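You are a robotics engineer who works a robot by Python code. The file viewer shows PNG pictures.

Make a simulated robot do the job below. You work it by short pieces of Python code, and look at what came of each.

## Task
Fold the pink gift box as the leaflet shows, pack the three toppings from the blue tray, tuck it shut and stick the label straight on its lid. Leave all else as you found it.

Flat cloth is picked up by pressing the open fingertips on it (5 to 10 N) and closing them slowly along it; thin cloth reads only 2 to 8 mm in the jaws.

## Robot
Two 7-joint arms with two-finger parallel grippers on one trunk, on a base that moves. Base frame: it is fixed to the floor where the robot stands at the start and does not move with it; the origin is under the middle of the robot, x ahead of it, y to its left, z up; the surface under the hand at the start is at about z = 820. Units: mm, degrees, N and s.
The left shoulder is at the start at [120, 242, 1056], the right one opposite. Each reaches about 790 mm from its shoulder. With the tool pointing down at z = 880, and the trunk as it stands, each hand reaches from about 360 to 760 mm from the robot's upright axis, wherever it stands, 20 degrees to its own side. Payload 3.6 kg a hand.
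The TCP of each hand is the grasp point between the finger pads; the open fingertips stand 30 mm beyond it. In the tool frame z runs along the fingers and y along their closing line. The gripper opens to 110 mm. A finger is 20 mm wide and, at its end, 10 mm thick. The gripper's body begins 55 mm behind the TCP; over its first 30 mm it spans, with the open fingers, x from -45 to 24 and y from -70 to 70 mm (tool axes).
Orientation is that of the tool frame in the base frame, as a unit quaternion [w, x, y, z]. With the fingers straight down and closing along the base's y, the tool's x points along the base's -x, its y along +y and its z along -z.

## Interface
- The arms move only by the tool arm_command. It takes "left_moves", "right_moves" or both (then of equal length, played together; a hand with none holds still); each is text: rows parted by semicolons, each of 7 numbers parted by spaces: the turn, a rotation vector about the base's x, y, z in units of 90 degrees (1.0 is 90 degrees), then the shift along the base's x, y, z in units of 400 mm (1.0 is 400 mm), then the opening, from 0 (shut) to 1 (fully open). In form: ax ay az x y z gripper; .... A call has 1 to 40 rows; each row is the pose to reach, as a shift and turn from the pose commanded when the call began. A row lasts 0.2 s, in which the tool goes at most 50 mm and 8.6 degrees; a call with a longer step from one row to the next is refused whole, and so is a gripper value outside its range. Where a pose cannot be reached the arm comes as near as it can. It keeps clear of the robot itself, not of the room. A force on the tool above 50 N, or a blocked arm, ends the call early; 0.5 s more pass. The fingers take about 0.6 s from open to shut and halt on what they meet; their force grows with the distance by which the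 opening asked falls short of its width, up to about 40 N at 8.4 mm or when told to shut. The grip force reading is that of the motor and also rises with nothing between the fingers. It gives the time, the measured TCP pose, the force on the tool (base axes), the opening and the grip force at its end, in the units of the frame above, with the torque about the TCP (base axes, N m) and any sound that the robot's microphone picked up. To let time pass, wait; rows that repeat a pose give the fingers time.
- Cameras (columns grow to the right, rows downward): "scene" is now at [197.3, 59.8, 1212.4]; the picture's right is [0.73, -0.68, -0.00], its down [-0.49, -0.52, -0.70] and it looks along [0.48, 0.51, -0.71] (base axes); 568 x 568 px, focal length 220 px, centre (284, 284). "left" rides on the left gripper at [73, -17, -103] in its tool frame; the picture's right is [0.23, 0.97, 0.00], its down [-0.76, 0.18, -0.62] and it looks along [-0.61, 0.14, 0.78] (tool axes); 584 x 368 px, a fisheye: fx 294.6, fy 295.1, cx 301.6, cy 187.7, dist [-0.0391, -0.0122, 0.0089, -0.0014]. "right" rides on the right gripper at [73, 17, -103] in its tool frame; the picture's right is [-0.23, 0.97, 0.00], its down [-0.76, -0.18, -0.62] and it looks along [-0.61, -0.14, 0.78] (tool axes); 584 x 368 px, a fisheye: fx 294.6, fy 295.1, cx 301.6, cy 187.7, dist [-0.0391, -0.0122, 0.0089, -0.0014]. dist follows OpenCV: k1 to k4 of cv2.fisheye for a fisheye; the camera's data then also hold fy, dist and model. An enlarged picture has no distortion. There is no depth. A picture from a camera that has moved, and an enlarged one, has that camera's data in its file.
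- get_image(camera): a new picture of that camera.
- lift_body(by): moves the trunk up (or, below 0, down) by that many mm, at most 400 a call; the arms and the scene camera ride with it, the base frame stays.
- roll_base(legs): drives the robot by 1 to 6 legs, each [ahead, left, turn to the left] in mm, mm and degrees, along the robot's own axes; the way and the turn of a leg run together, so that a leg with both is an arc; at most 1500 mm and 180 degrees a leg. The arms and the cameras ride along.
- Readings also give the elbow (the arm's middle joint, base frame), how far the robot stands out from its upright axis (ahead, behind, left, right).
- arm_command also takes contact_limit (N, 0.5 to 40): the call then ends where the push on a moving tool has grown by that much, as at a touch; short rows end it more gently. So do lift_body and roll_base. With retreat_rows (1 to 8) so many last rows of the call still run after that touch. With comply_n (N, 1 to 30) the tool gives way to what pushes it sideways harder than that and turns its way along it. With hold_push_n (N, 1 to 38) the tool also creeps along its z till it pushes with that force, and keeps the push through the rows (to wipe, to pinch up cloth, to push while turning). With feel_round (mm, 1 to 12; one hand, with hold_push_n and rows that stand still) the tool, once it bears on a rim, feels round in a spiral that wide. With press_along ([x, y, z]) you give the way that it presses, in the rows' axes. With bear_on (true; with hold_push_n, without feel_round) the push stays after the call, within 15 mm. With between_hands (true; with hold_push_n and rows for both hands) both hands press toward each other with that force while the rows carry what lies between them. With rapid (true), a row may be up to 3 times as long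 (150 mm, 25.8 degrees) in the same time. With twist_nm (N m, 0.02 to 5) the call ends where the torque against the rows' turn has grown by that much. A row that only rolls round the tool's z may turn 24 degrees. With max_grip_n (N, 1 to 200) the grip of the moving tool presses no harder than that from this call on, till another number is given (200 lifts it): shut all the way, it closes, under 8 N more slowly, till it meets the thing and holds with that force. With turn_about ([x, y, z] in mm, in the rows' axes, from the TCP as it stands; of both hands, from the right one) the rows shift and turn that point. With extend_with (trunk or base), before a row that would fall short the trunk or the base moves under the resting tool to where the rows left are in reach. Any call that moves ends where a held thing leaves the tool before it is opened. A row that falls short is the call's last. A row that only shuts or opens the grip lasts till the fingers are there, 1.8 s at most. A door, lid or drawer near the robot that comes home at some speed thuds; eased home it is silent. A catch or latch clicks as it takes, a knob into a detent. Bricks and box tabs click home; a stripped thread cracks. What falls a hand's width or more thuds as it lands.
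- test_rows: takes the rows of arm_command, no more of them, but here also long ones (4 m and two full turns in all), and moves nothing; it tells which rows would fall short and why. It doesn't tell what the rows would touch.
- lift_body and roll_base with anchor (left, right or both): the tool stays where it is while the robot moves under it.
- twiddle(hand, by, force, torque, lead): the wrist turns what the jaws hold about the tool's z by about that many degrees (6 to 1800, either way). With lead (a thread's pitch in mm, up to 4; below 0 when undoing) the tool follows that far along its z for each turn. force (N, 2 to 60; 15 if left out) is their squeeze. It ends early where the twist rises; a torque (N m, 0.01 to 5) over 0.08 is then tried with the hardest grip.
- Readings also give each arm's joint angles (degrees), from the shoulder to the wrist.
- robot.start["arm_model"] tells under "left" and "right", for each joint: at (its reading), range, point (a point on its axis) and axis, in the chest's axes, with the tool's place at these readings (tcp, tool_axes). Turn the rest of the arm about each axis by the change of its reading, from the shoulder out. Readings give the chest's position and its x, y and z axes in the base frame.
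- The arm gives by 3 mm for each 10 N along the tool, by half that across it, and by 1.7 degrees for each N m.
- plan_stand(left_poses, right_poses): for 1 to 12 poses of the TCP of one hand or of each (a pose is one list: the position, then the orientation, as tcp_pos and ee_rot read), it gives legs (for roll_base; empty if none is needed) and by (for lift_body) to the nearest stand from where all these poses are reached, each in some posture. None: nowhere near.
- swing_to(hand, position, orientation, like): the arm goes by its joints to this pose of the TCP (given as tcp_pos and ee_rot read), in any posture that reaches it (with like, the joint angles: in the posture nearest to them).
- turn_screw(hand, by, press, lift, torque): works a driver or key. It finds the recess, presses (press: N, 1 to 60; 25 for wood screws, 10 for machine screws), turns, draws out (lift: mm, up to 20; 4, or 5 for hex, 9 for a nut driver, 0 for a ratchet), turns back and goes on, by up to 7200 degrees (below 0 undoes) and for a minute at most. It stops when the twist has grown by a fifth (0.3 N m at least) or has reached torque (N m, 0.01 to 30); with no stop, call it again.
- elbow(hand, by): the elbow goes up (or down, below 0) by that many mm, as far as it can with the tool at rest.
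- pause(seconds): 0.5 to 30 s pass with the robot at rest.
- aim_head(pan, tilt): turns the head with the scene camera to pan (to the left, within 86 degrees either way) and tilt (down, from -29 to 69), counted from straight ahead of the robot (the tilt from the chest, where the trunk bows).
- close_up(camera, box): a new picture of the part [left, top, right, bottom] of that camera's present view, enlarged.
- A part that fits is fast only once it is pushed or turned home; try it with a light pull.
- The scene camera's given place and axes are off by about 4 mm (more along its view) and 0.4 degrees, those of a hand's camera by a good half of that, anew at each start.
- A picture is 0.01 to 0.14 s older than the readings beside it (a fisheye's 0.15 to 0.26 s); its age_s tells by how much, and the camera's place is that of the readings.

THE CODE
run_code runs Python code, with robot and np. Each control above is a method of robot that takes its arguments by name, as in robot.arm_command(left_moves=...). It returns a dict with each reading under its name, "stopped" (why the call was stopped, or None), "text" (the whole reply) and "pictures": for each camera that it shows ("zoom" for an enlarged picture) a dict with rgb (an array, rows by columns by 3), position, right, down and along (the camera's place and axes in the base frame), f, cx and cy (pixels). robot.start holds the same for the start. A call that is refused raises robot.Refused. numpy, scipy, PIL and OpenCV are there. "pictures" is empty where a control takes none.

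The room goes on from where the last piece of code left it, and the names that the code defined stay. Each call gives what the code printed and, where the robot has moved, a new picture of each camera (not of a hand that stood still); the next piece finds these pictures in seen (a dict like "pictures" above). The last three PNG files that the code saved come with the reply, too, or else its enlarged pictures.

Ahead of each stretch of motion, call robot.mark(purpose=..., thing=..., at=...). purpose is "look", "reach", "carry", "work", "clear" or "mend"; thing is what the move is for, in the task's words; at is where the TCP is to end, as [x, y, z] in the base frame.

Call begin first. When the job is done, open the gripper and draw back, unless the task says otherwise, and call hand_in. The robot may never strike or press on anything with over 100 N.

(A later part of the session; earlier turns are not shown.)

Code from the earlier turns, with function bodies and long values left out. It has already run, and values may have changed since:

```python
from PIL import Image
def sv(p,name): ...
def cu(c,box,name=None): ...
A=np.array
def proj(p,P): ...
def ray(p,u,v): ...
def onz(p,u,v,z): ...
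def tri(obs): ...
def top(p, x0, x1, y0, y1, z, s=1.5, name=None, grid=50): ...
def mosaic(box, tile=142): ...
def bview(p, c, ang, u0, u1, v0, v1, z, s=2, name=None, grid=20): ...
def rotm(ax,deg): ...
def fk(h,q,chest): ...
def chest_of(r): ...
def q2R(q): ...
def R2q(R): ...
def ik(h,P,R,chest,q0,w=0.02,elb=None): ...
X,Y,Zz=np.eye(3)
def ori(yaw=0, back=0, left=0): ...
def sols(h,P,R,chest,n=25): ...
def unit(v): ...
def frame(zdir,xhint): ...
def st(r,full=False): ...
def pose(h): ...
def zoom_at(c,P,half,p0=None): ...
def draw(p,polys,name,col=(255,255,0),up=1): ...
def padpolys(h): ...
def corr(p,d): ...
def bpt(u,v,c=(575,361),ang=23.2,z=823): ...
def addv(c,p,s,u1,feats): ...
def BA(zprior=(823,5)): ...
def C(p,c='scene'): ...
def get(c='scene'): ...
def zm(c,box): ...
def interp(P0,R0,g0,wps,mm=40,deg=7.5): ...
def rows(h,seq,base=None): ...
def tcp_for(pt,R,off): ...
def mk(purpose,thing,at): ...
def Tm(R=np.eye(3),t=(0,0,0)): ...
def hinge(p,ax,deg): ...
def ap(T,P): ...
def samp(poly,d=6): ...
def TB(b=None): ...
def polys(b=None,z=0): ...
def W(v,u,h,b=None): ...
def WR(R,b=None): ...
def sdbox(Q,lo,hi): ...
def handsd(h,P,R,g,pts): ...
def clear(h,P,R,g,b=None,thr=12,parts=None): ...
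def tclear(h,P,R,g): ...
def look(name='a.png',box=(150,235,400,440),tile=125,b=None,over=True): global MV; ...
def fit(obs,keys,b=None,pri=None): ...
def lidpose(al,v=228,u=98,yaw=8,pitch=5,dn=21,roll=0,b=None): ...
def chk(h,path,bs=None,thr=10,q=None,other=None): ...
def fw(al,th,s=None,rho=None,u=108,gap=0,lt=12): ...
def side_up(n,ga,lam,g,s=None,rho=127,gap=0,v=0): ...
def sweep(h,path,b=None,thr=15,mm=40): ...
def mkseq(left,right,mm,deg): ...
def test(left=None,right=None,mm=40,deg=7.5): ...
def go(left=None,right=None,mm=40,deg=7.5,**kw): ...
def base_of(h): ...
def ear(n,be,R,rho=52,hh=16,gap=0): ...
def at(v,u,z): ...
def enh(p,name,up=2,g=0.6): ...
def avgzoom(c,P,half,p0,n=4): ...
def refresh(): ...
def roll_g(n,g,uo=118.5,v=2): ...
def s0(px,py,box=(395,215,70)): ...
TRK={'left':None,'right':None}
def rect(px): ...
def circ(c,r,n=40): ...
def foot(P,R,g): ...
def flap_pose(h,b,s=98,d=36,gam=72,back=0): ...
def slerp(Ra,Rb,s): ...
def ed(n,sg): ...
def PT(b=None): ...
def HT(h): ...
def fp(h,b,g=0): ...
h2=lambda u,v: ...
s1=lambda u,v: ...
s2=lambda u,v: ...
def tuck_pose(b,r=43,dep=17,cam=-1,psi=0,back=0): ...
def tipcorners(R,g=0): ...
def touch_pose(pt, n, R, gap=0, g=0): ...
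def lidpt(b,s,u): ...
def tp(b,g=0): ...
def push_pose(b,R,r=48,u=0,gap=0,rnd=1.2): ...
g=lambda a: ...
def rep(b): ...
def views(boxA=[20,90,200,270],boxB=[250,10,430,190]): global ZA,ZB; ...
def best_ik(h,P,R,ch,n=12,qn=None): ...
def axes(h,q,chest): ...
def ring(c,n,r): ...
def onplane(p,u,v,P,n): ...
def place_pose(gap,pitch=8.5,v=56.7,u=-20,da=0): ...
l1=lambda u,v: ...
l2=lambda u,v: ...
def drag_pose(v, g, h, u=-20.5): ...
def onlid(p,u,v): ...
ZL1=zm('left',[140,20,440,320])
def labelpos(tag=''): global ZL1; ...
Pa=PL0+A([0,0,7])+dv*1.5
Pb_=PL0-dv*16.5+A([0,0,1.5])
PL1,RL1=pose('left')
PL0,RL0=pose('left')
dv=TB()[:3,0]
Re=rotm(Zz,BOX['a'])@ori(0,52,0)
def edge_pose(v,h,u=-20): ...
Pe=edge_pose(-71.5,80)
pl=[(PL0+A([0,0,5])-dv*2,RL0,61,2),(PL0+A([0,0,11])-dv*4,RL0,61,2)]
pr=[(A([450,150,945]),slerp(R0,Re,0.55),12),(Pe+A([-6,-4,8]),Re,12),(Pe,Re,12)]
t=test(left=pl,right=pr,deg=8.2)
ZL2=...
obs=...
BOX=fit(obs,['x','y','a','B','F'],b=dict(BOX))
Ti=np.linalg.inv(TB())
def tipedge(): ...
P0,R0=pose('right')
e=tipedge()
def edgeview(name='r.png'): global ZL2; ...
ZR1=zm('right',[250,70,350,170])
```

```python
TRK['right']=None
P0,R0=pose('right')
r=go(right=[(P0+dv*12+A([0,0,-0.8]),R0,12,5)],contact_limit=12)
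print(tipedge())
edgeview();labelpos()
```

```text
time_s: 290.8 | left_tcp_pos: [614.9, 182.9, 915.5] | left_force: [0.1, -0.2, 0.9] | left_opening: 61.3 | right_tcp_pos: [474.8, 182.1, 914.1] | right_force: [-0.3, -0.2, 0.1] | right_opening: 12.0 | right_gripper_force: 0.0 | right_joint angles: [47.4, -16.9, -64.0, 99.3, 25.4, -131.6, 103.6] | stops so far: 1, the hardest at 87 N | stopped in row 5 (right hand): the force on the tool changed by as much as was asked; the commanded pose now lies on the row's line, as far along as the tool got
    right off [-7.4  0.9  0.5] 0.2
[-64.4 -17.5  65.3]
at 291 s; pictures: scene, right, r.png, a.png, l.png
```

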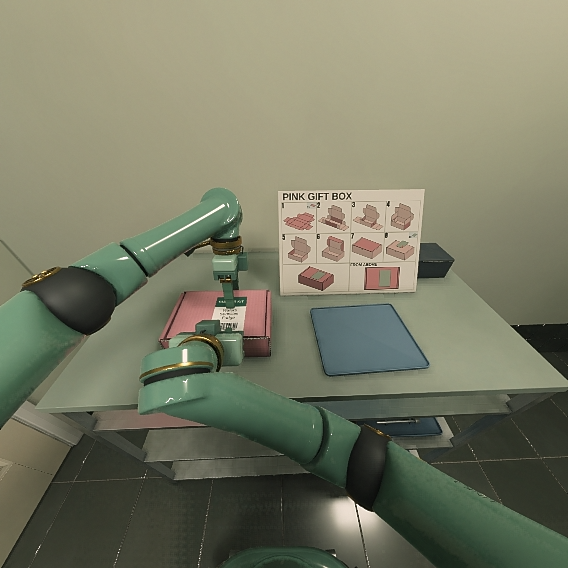

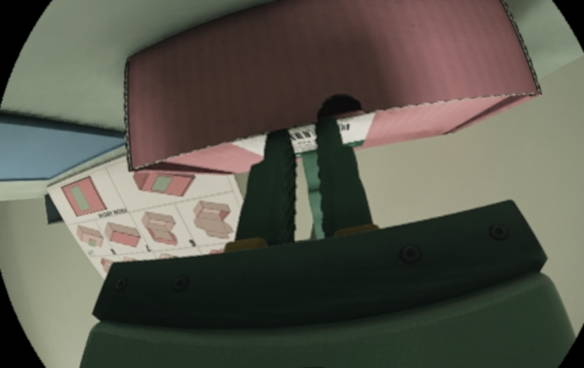

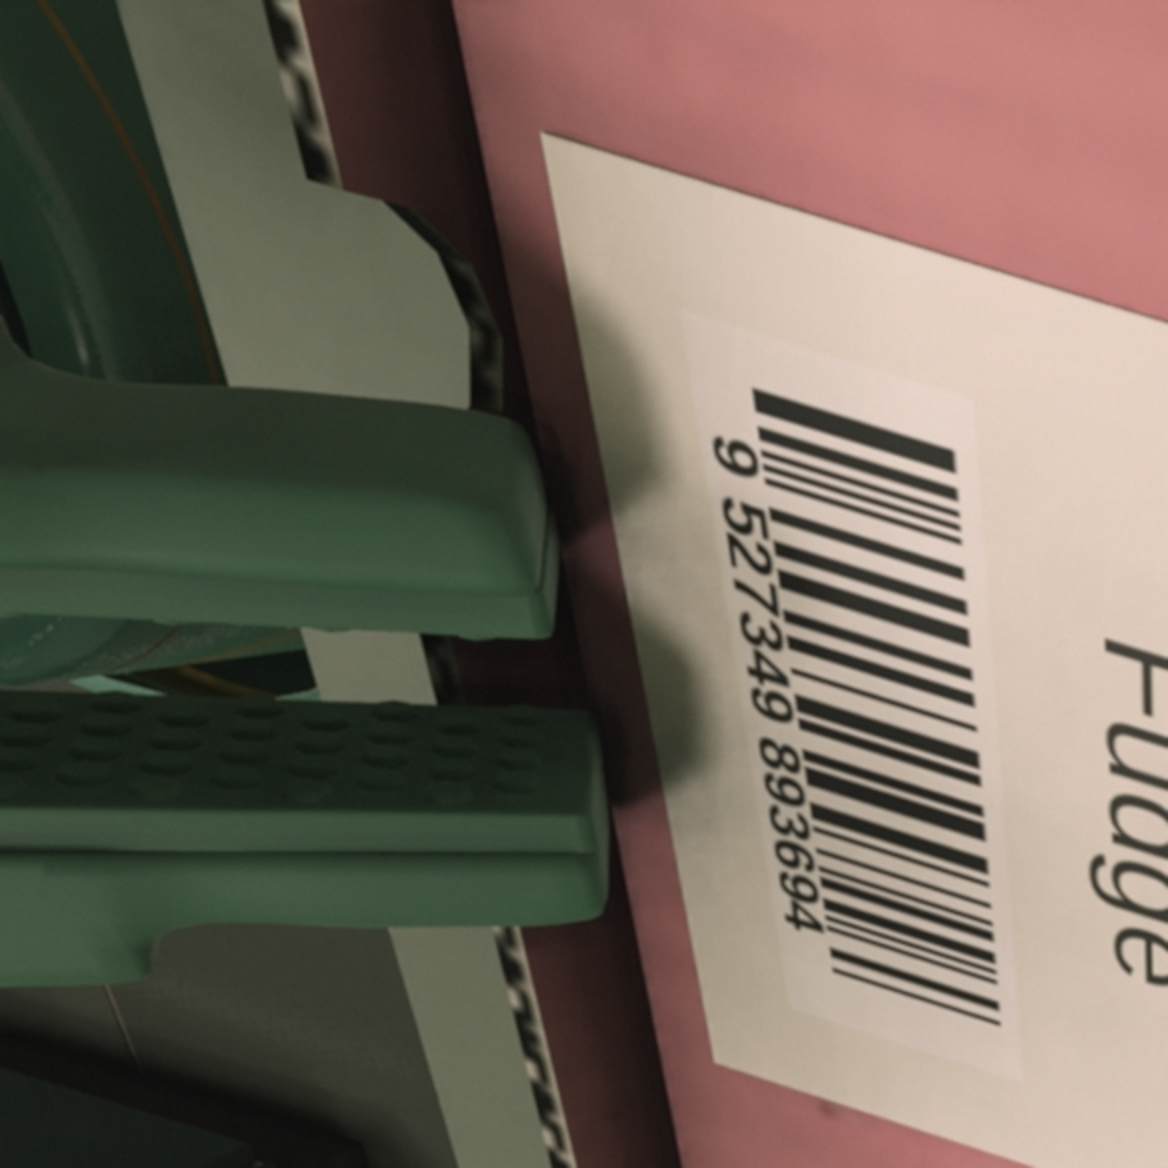

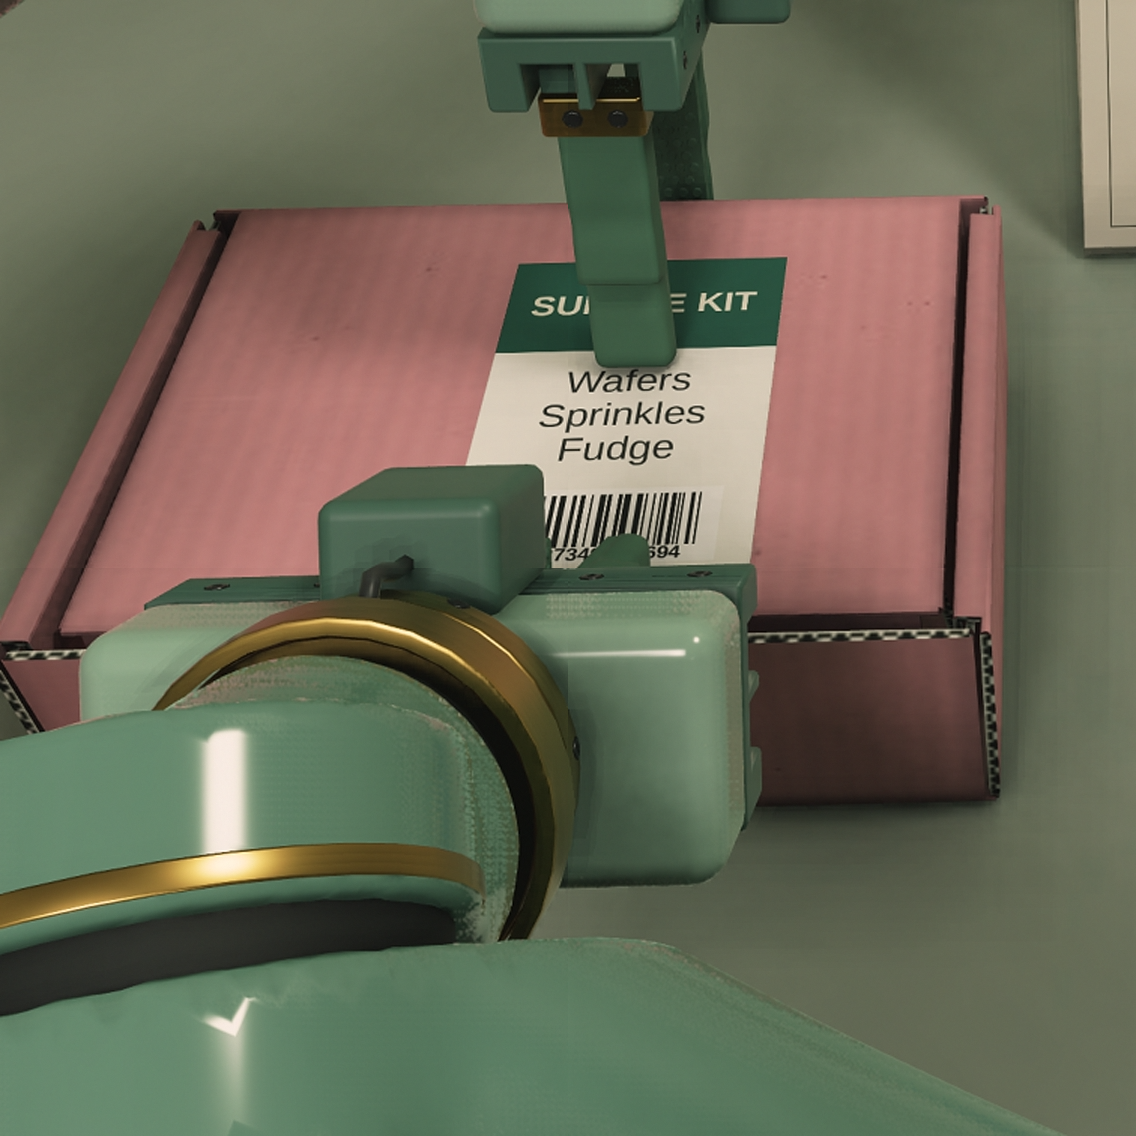

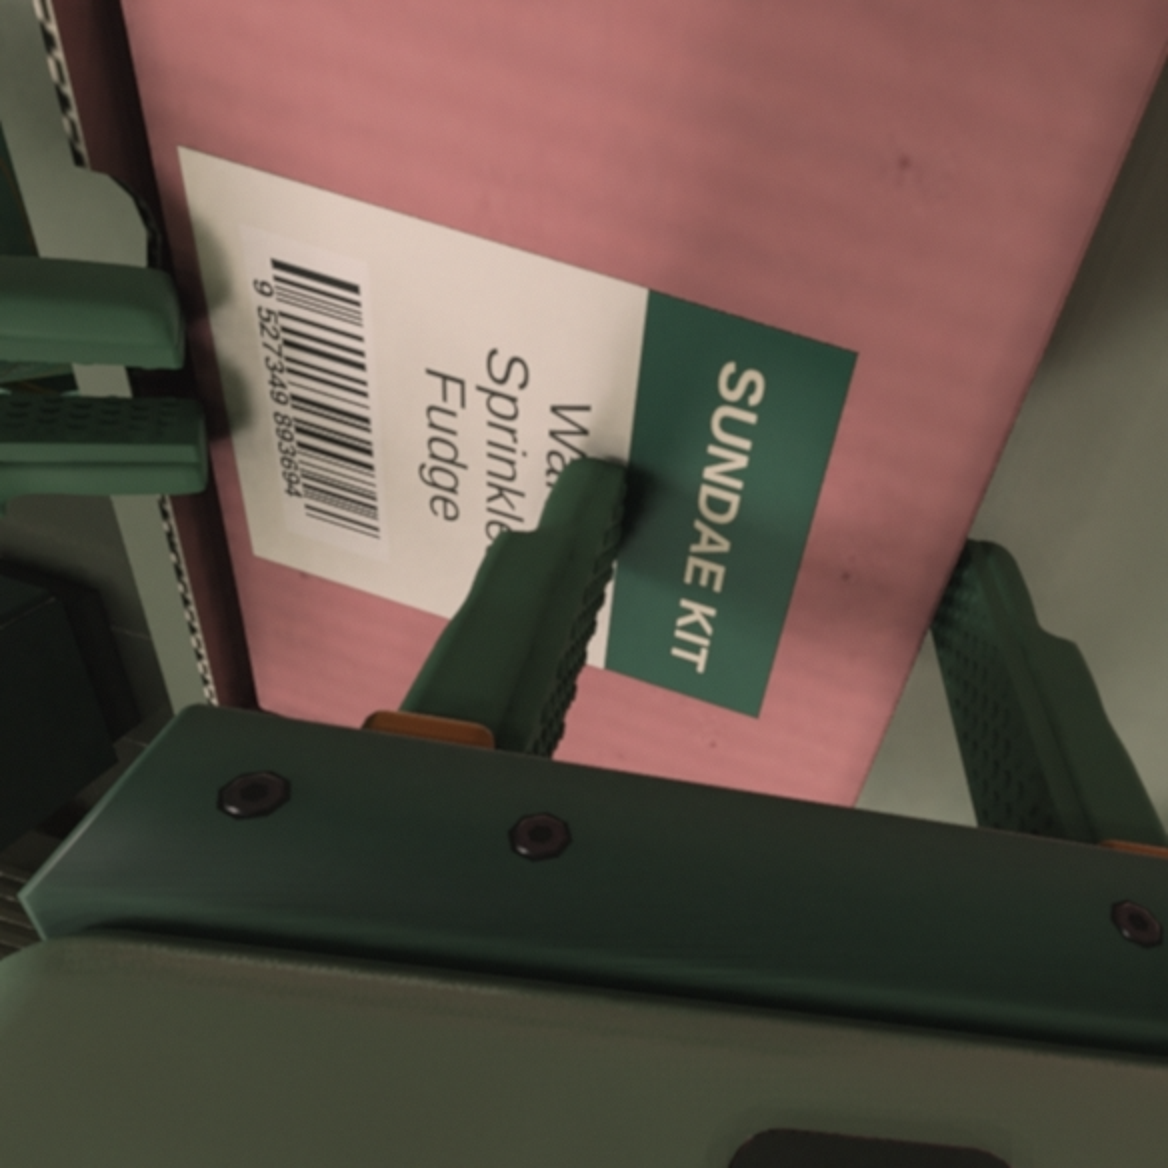

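```python
obs=[(MV,'SL',(75.5,188,-1.5),(197,224)),(MV,'SR',(75.5,-188,-1.5),(996,209)),(MV,'SR',(-75.5,-188,-1.5),(985,634)),
(MV,'B',(146.4,-112.7,-1.5),(984,200)),(MV,'B',(146.4,112.7,-1.5),(216,215)),(MV,'base',(-75.5,-116,-1.5),(994,794)),(MV,'F',(-147.4,-112.7,-1.5),(972,631)),(MV,'lid',(289.4,-104.6,-1.5),(941,611)),(MV,'lid',(289.4,104.6,-1.5),(62,633))]
BOX=fit(obs,['x','y','a','B','F'],b=dict(BOX));BOX['lid']=182-BOX['B'];rep(BOX)
Ti=np.linalg.inv(TB());T=PT()['lid'];dv=TB()[:3,0]
def inlid(p,u,v):
    Q=ap(np.linalg.inv(T),onplane(p,u,v,ap(T,[200,0,-3.7]),T[:3,2]));return np.round([216.9-Q[0],Q[1]],1)   # v from the lid's middle, u
print('far L',inlid(MV,519,264),'far R',inlid(MV,787,257),'hdr',inlid(MV,494,353),inlid(MV,776,346))
print('cam',[inlid(ZL1,*h2(*uv)) for uv in((858,353),(759,717),(178,147),(254,554))],'lid edge',[inlid(ZL1,*h2(*uv)) for uv in((124,10),(257,700),(1160,60),(860,800))])
print(tipedge())
```

```text
{'x': 558.0, 'y': 203.0, 'a': 1.4, 'B': 85.9, 'F': 88.6} res [ 0.6 -0.8 -0.4 -1.2 -0.  -0.6  0.3 -0.7 -0.9 -0.5  1.1  2.2  0.1  0.
 -0.1  0.  -0.6  0.3]
tip outer [-67.4   0.    0.3] tip inner [-64.4  -0.    0.3] wall inner top [-74.5   0.   72. ] crease [-65.8   0.   65.8]
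far L [46.8 18.6] far R [ 47.3 -57. ] hdr [13.  18.8] [ 13.3 -57.1]
cam [array([44.5, 19.2]), array([ 45.2, -54.1]), array([-66.2,  18.4]), array([-65.7, -55.1])] lid edge [array([-71.1,  34.3]), array([-72. , -98.2]), array([69.6, 61.1]), array([ 70.5, -67. ])]
[-66.2 -18.7  65.3]
at 291 s; pictures: none, as the robot has not moved
```

```python
TRK['right']=None
P0,R0=pose('right')
mk('mend','label',P0+dv*15+A([0,0,2]))
r=go(right=[(P0+A([0,0,5])-dv*0.5,R0,12,1),(P0+A([0,0,5])+dv*3.5,R0,12,1)])
print(tipedge())
TRK['right']=None;P1,_=pose('right')
r=go(right=[(P1+A([0,0,-7]),R0,12,4)],contact_limit=2)
print(tipedge());edgeview()
```

```text
time_s: 291.6 | left_tcp_pos: [614.9, 182.9, 915.5] | left_force: [-0.1, -1.1, 1.3] | left_opening: 61.3 | right_tcp_pos: [476.6, 181.0, 919.4] | right_force: [0.4, -0.1, 0.2] | right_opening: 12.1 | right_gripper_force: 0.0 | right_joint angles: [47.6, -17.2, -63.3, 99.3, 25.6, -131.7, 103.0] | stops so far: 1, the hardest at 87 N
    right off [-1.7 -1.2  0.3] 0.2
[-64.5 -19.9  70.6]
time_s: 292.8 | left_tcp_pos: [614.9, 182.9, 915.5] | left_force: [-0.6, 0.4, 0.9] | left_opening: 61.3 | right_tcp_pos: [478.4, 180.7, 916.5] | right_force: [-0.2, 0.2, 0.8] | right_opening: 12.1 | right_gripper_force: 0.2 | right_joint angles: [47.6, -16.8, -63.6, 99.2, 25.2, -131.0, 103.0] | stops so far: 1, the hardest at 87 N | stopped in row 4 (right hand): the force on the tool changed by as much as was asked; the commanded pose now lies on the row's line, as far along as the tool got
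    right off [ 1.8 -0.3  4.1] 0.2
[-62.7 -20.2  67.7]
at 293 s; pictures: scene, right, r.png
```

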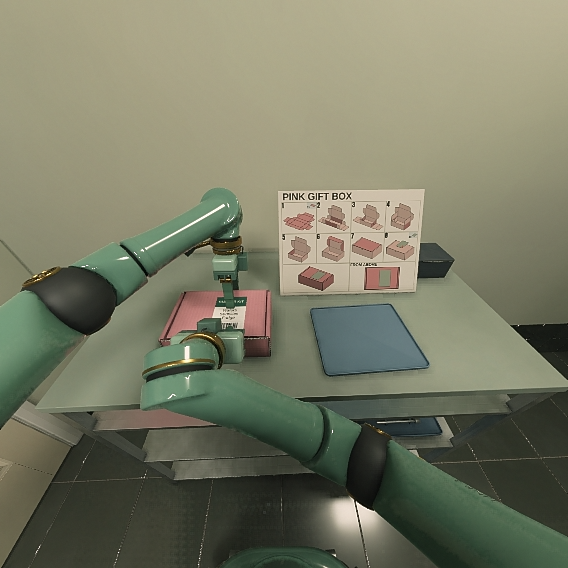

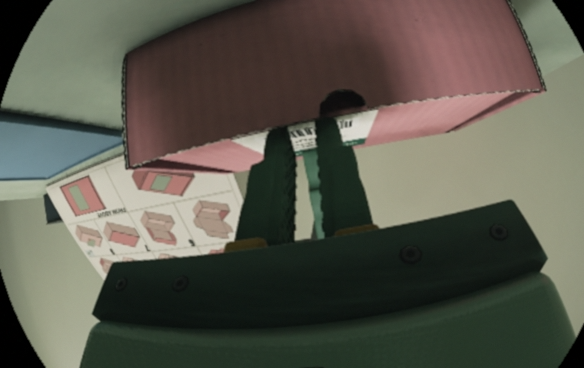

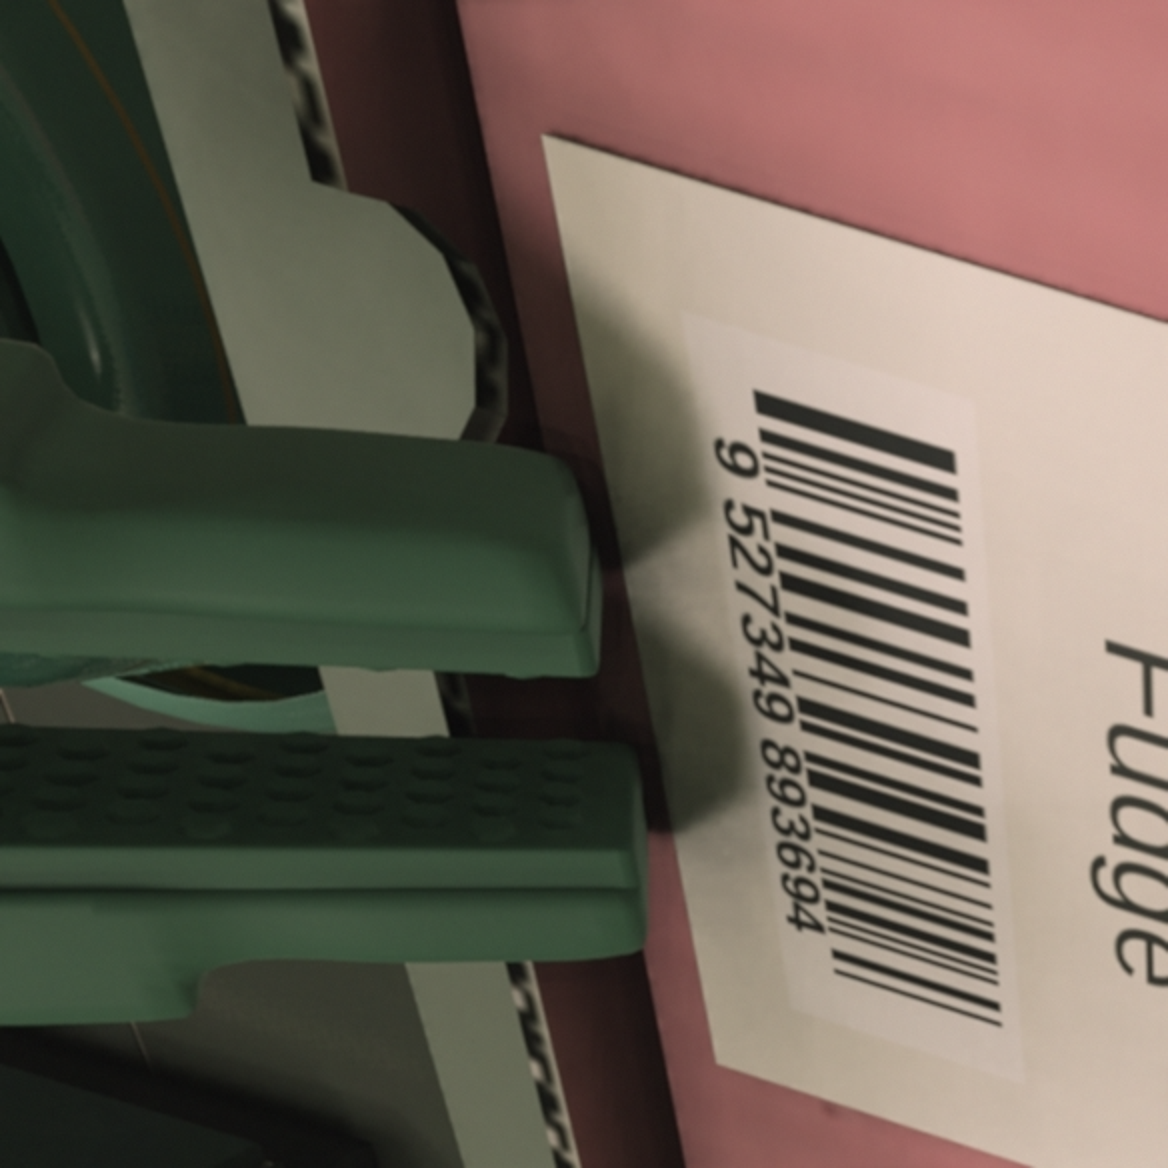

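```python
print(pose('right'), pose('left'), BOX, dv)
labelpos()
```

```text
(array([478.4, 180.7, 916.5]), array([[-0.61611536, -0.02770141,  0.78716865],
       [-0.01544033,  0.99961409,  0.0230925 ],
       [-0.78750457,  0.00207351, -0.61630532]])) (array([614.9, 182.9, 915.5]), array([[-0.02404194,  0.97982274, -0.19841718],
       [ 0.99959556,  0.02657646,  0.01012008],
       [ 0.01518911, -0.19809362, -0.98006541]])) {'x': 558.0278637393513, 'y': 202.9797920658533, 'z': 822.4, 'a': 1.389842436862877, 'B': 85.93881197467475, 'lid': 96.06118802532525, 'fL': 89, 'fR': 89, 'eBL': 90, 'eBR': 90, 'F': 88.55464130428696, 'eFL': 90, 'SL': 90, 'TL': 90, 'IL': 90, 'eFR': 90, 'SR': 90, 'TR': 90, 'IR': 90, 'dl': 1.9277593953966492, 'tuck': 88} [0.99970581 0.02425495 0.        ]
at 293 s; pictures: a.png, l.png
```

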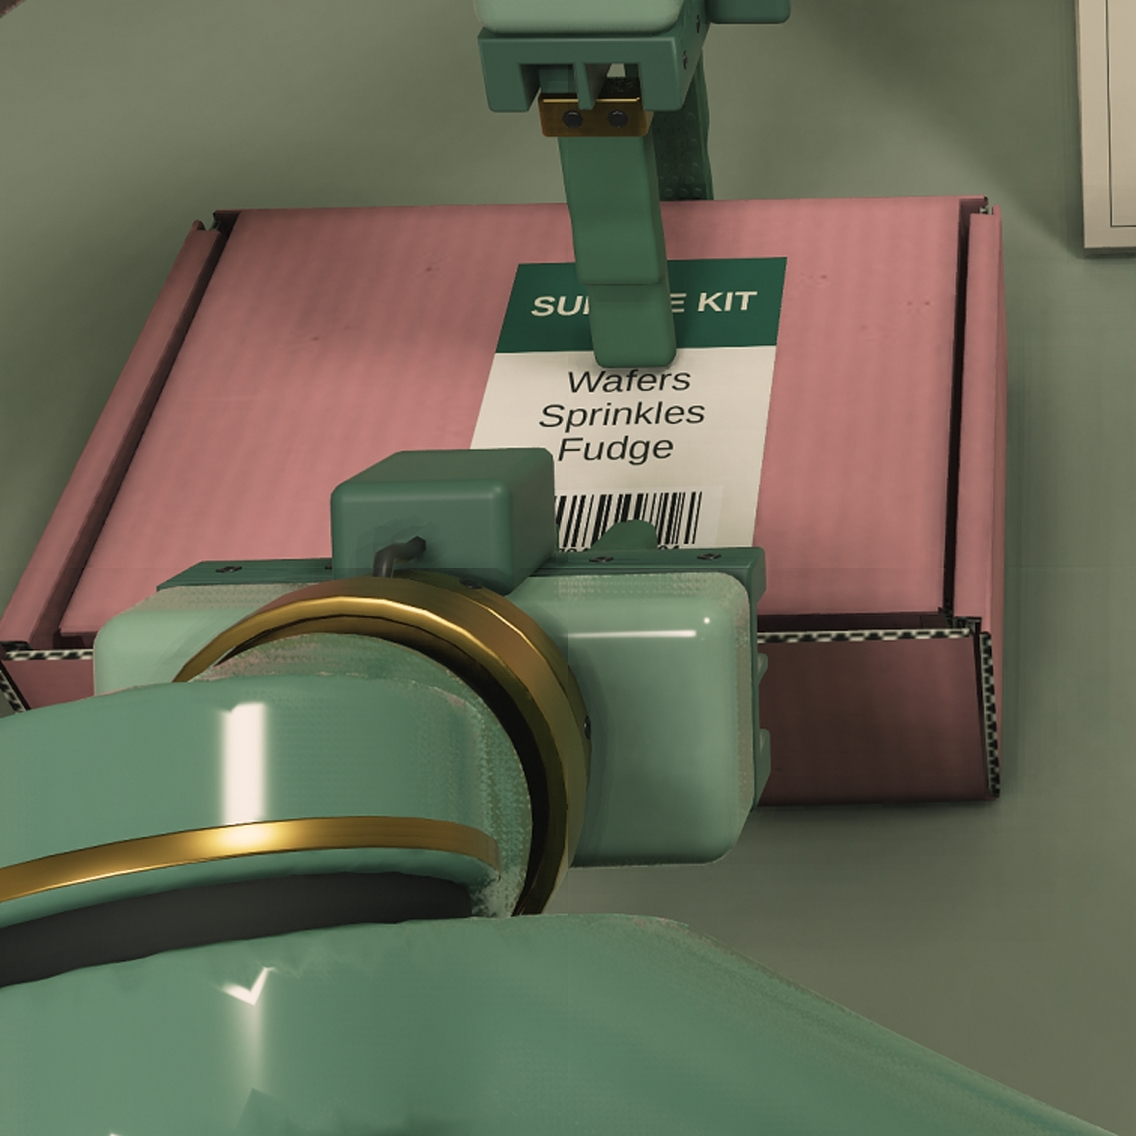

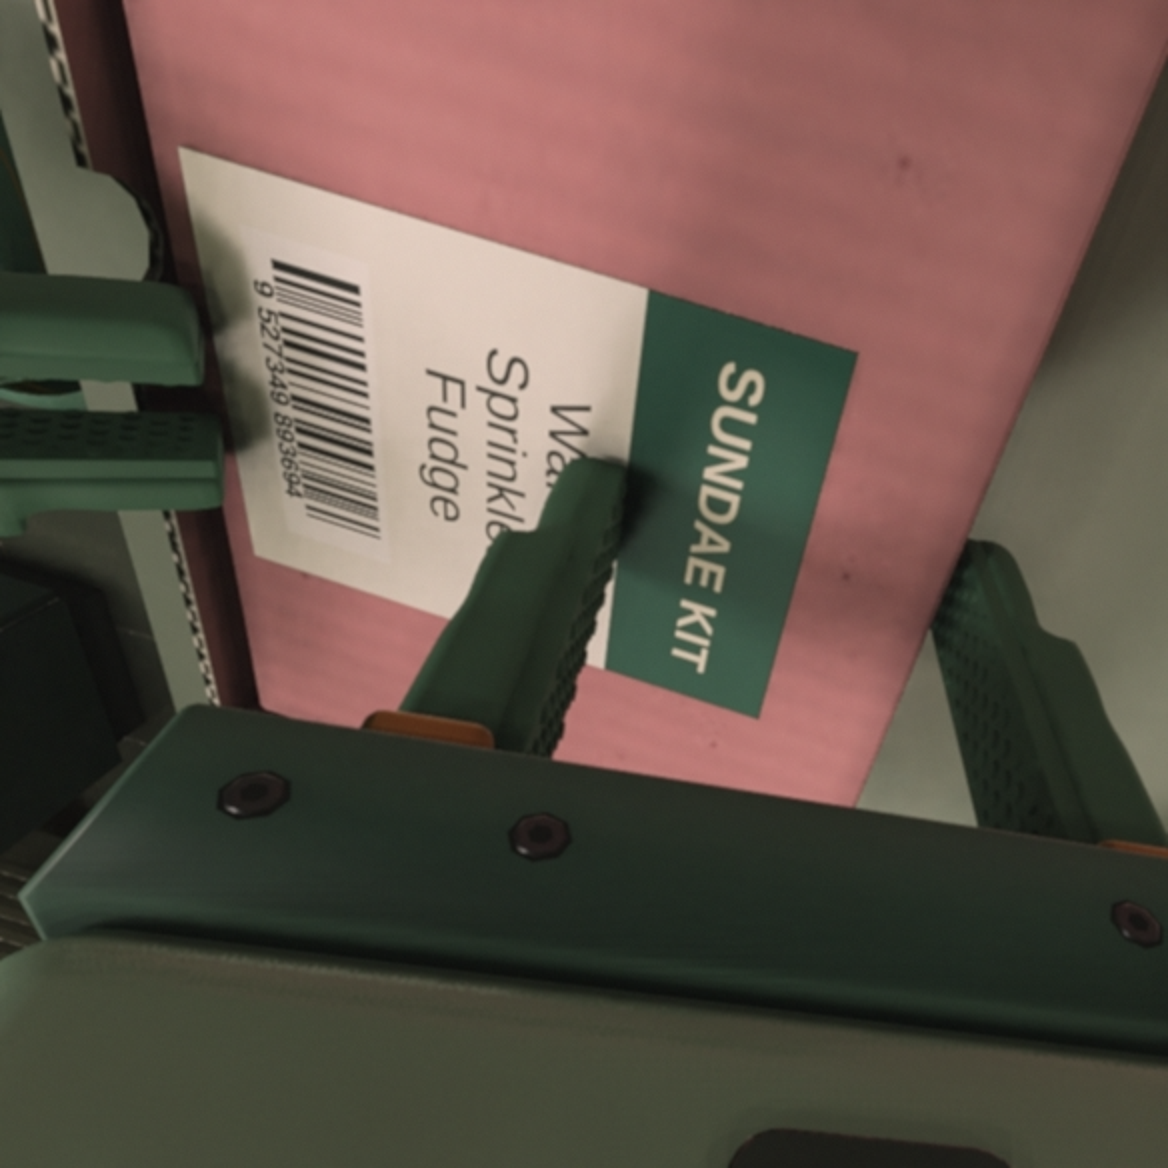

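```python
s=get('scene');Image.fromarray(s['rgb']).resize((1136,1136),Image.BICUBIC).save('s.png')
z=zm('scene',[270,240,450,330]);print(z['rgb'].shape);Image.fromarray(z['rgb']).resize((1136,int(1136*z['rgb'].shape[0]/z['rgb'].shape[1])),Image.BICUBIC).save('lf.png')
edgeview()
for q in [(180,148),(857,353),(760,717),(255,555)]:
    print(q,inlid(ZL1,*h2(*q)) if True else '')
print(ZL1['rgb'].shape, tipedge())
```

```text
(568, 568, 3)
(180, 148) [-66.1  18.3]
(857, 353) [44.2 19.1]
(760, 717) [ 45.2 -54. ]
(255, 555) [-65.7 -55.3]
(584, 584, 3) [-62.7 -20.2  67.7]
at 293 s; pictures: s.png, lf.png, r.png
```

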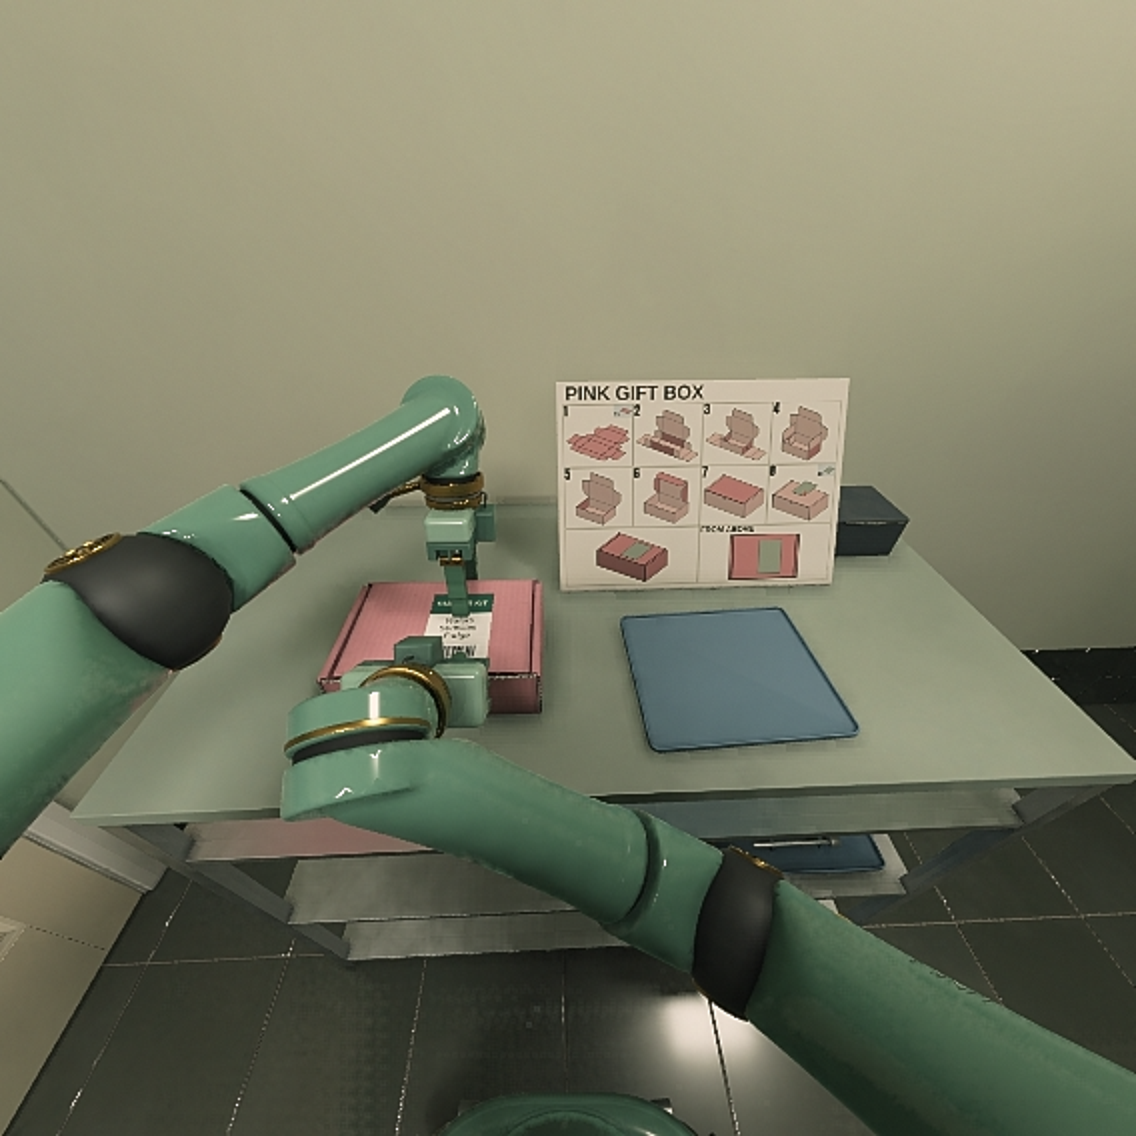

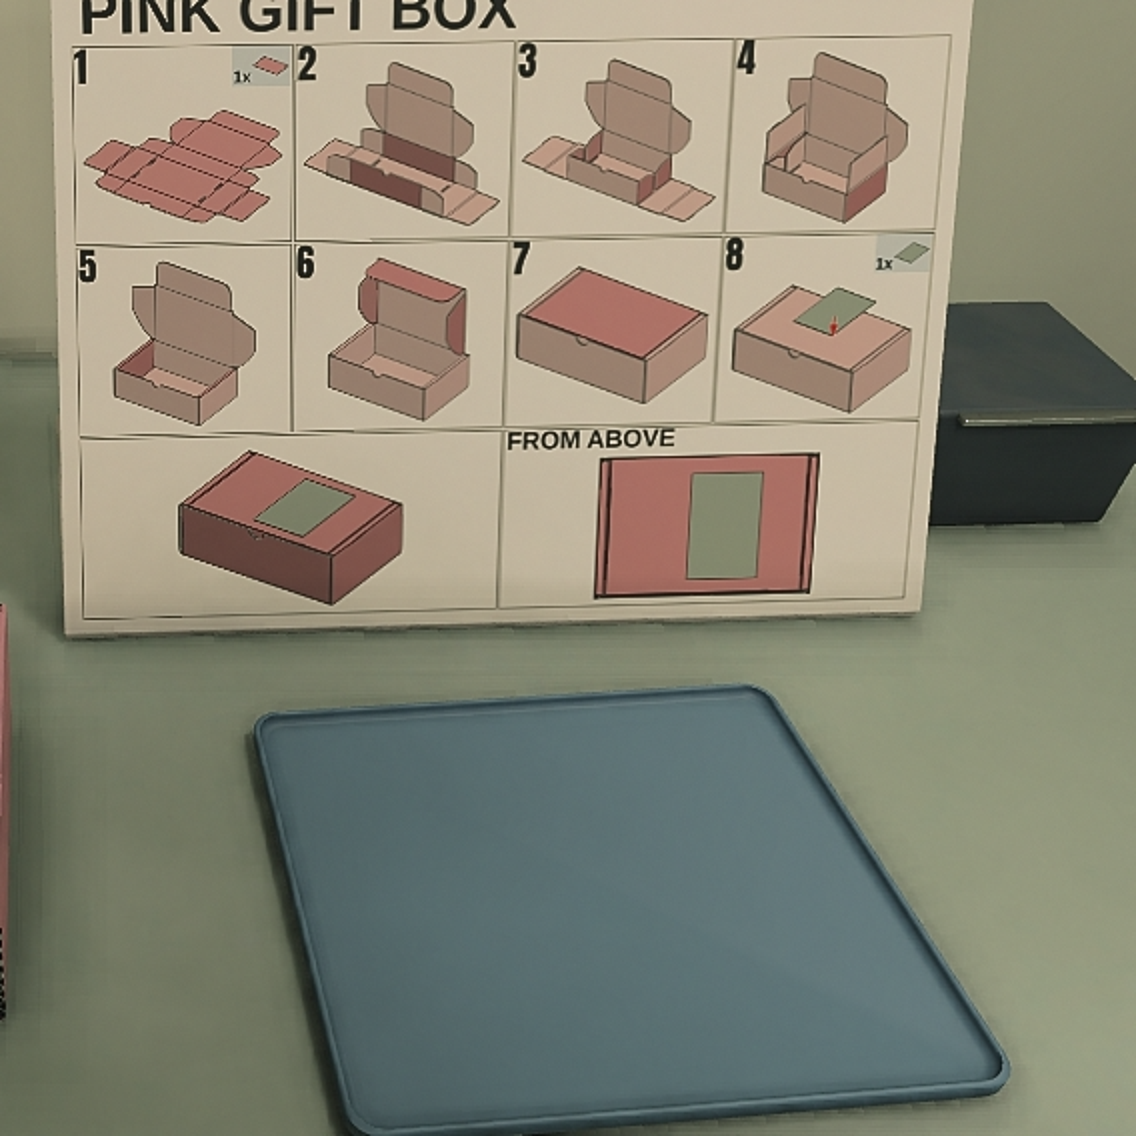

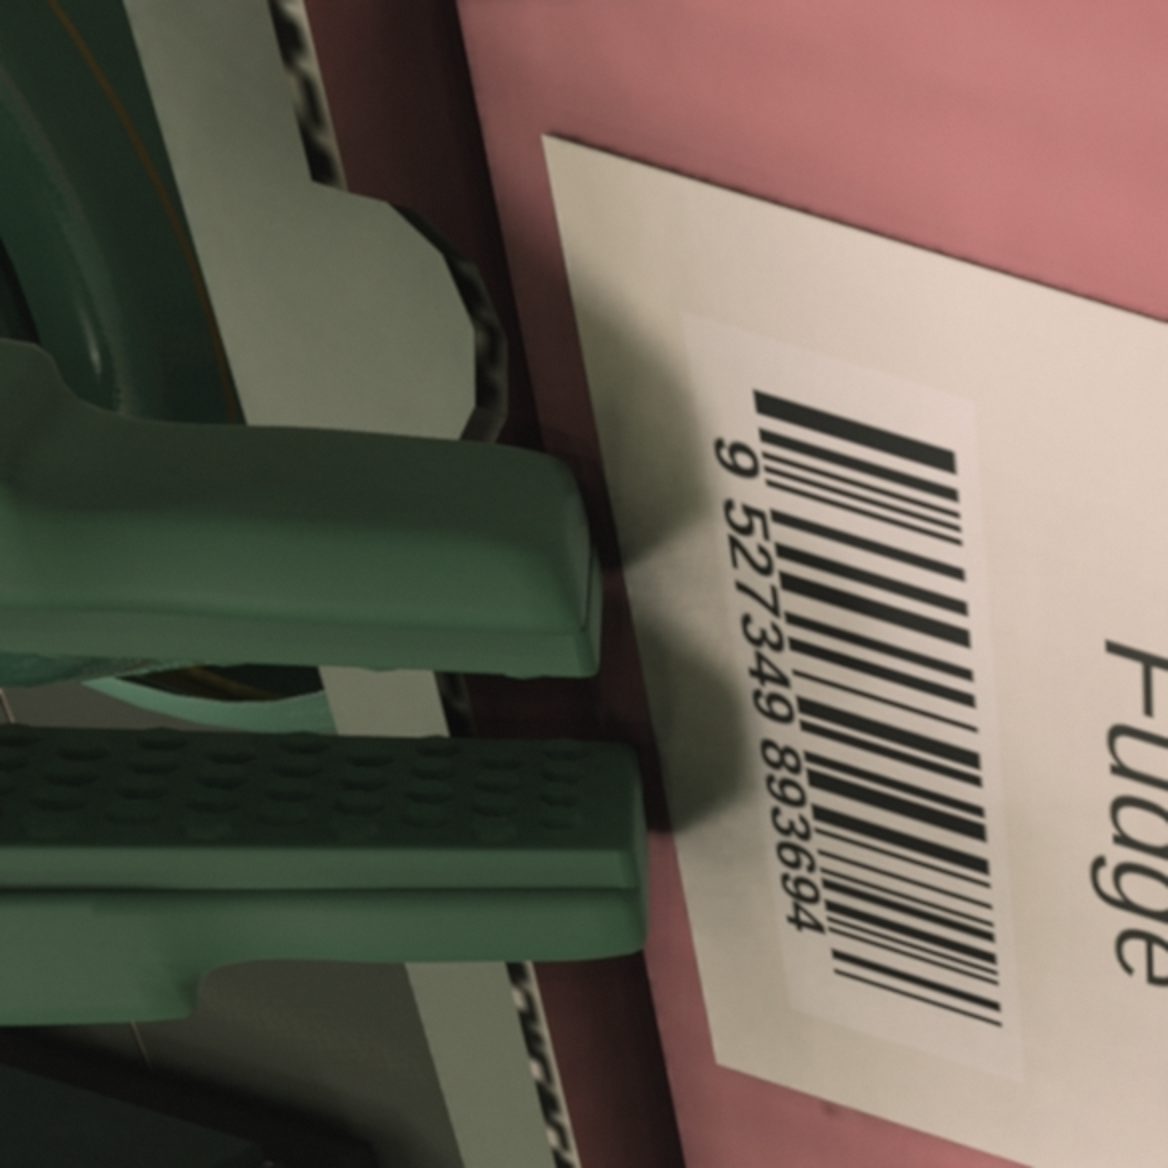

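```python
TRK['right']=None
P,R=pose('right')
P1=P+dv*2+A([0,0,-0.7]);P2=P+dv*12.5+A([0,0,-0.5])
mk('mend','label',P2)
r=go(right=[(P1,R,12,1),(P2,R,12,4)],contact_limit=10)
print(tipedge());labelpos();edgeview()
```

```text
time_s: 294.1 | left_tcp_pos: [615.4, 183.2, 915.7] | left_force: [3.5, 1.0, 1.3] | left_opening: 61.5 | right_tcp_pos: [489.7, 181.7, 915.8] | right_force: [-0.4, -0.3, 4.8] | right_opening: 12.1 | right_gripper_force: 0.1 | right_joint angles: [49.2, -16.6, -62.9, 97.4, 25.3, -128.9, 102.1] | stops so far: 1, the hardest at 87 N
    right off [-1.2  0.7 -0.2] 0.2
[-51.3 -19.4  67.1]
at 294 s; pictures: scene, right, a.png, l.png, r.png
```

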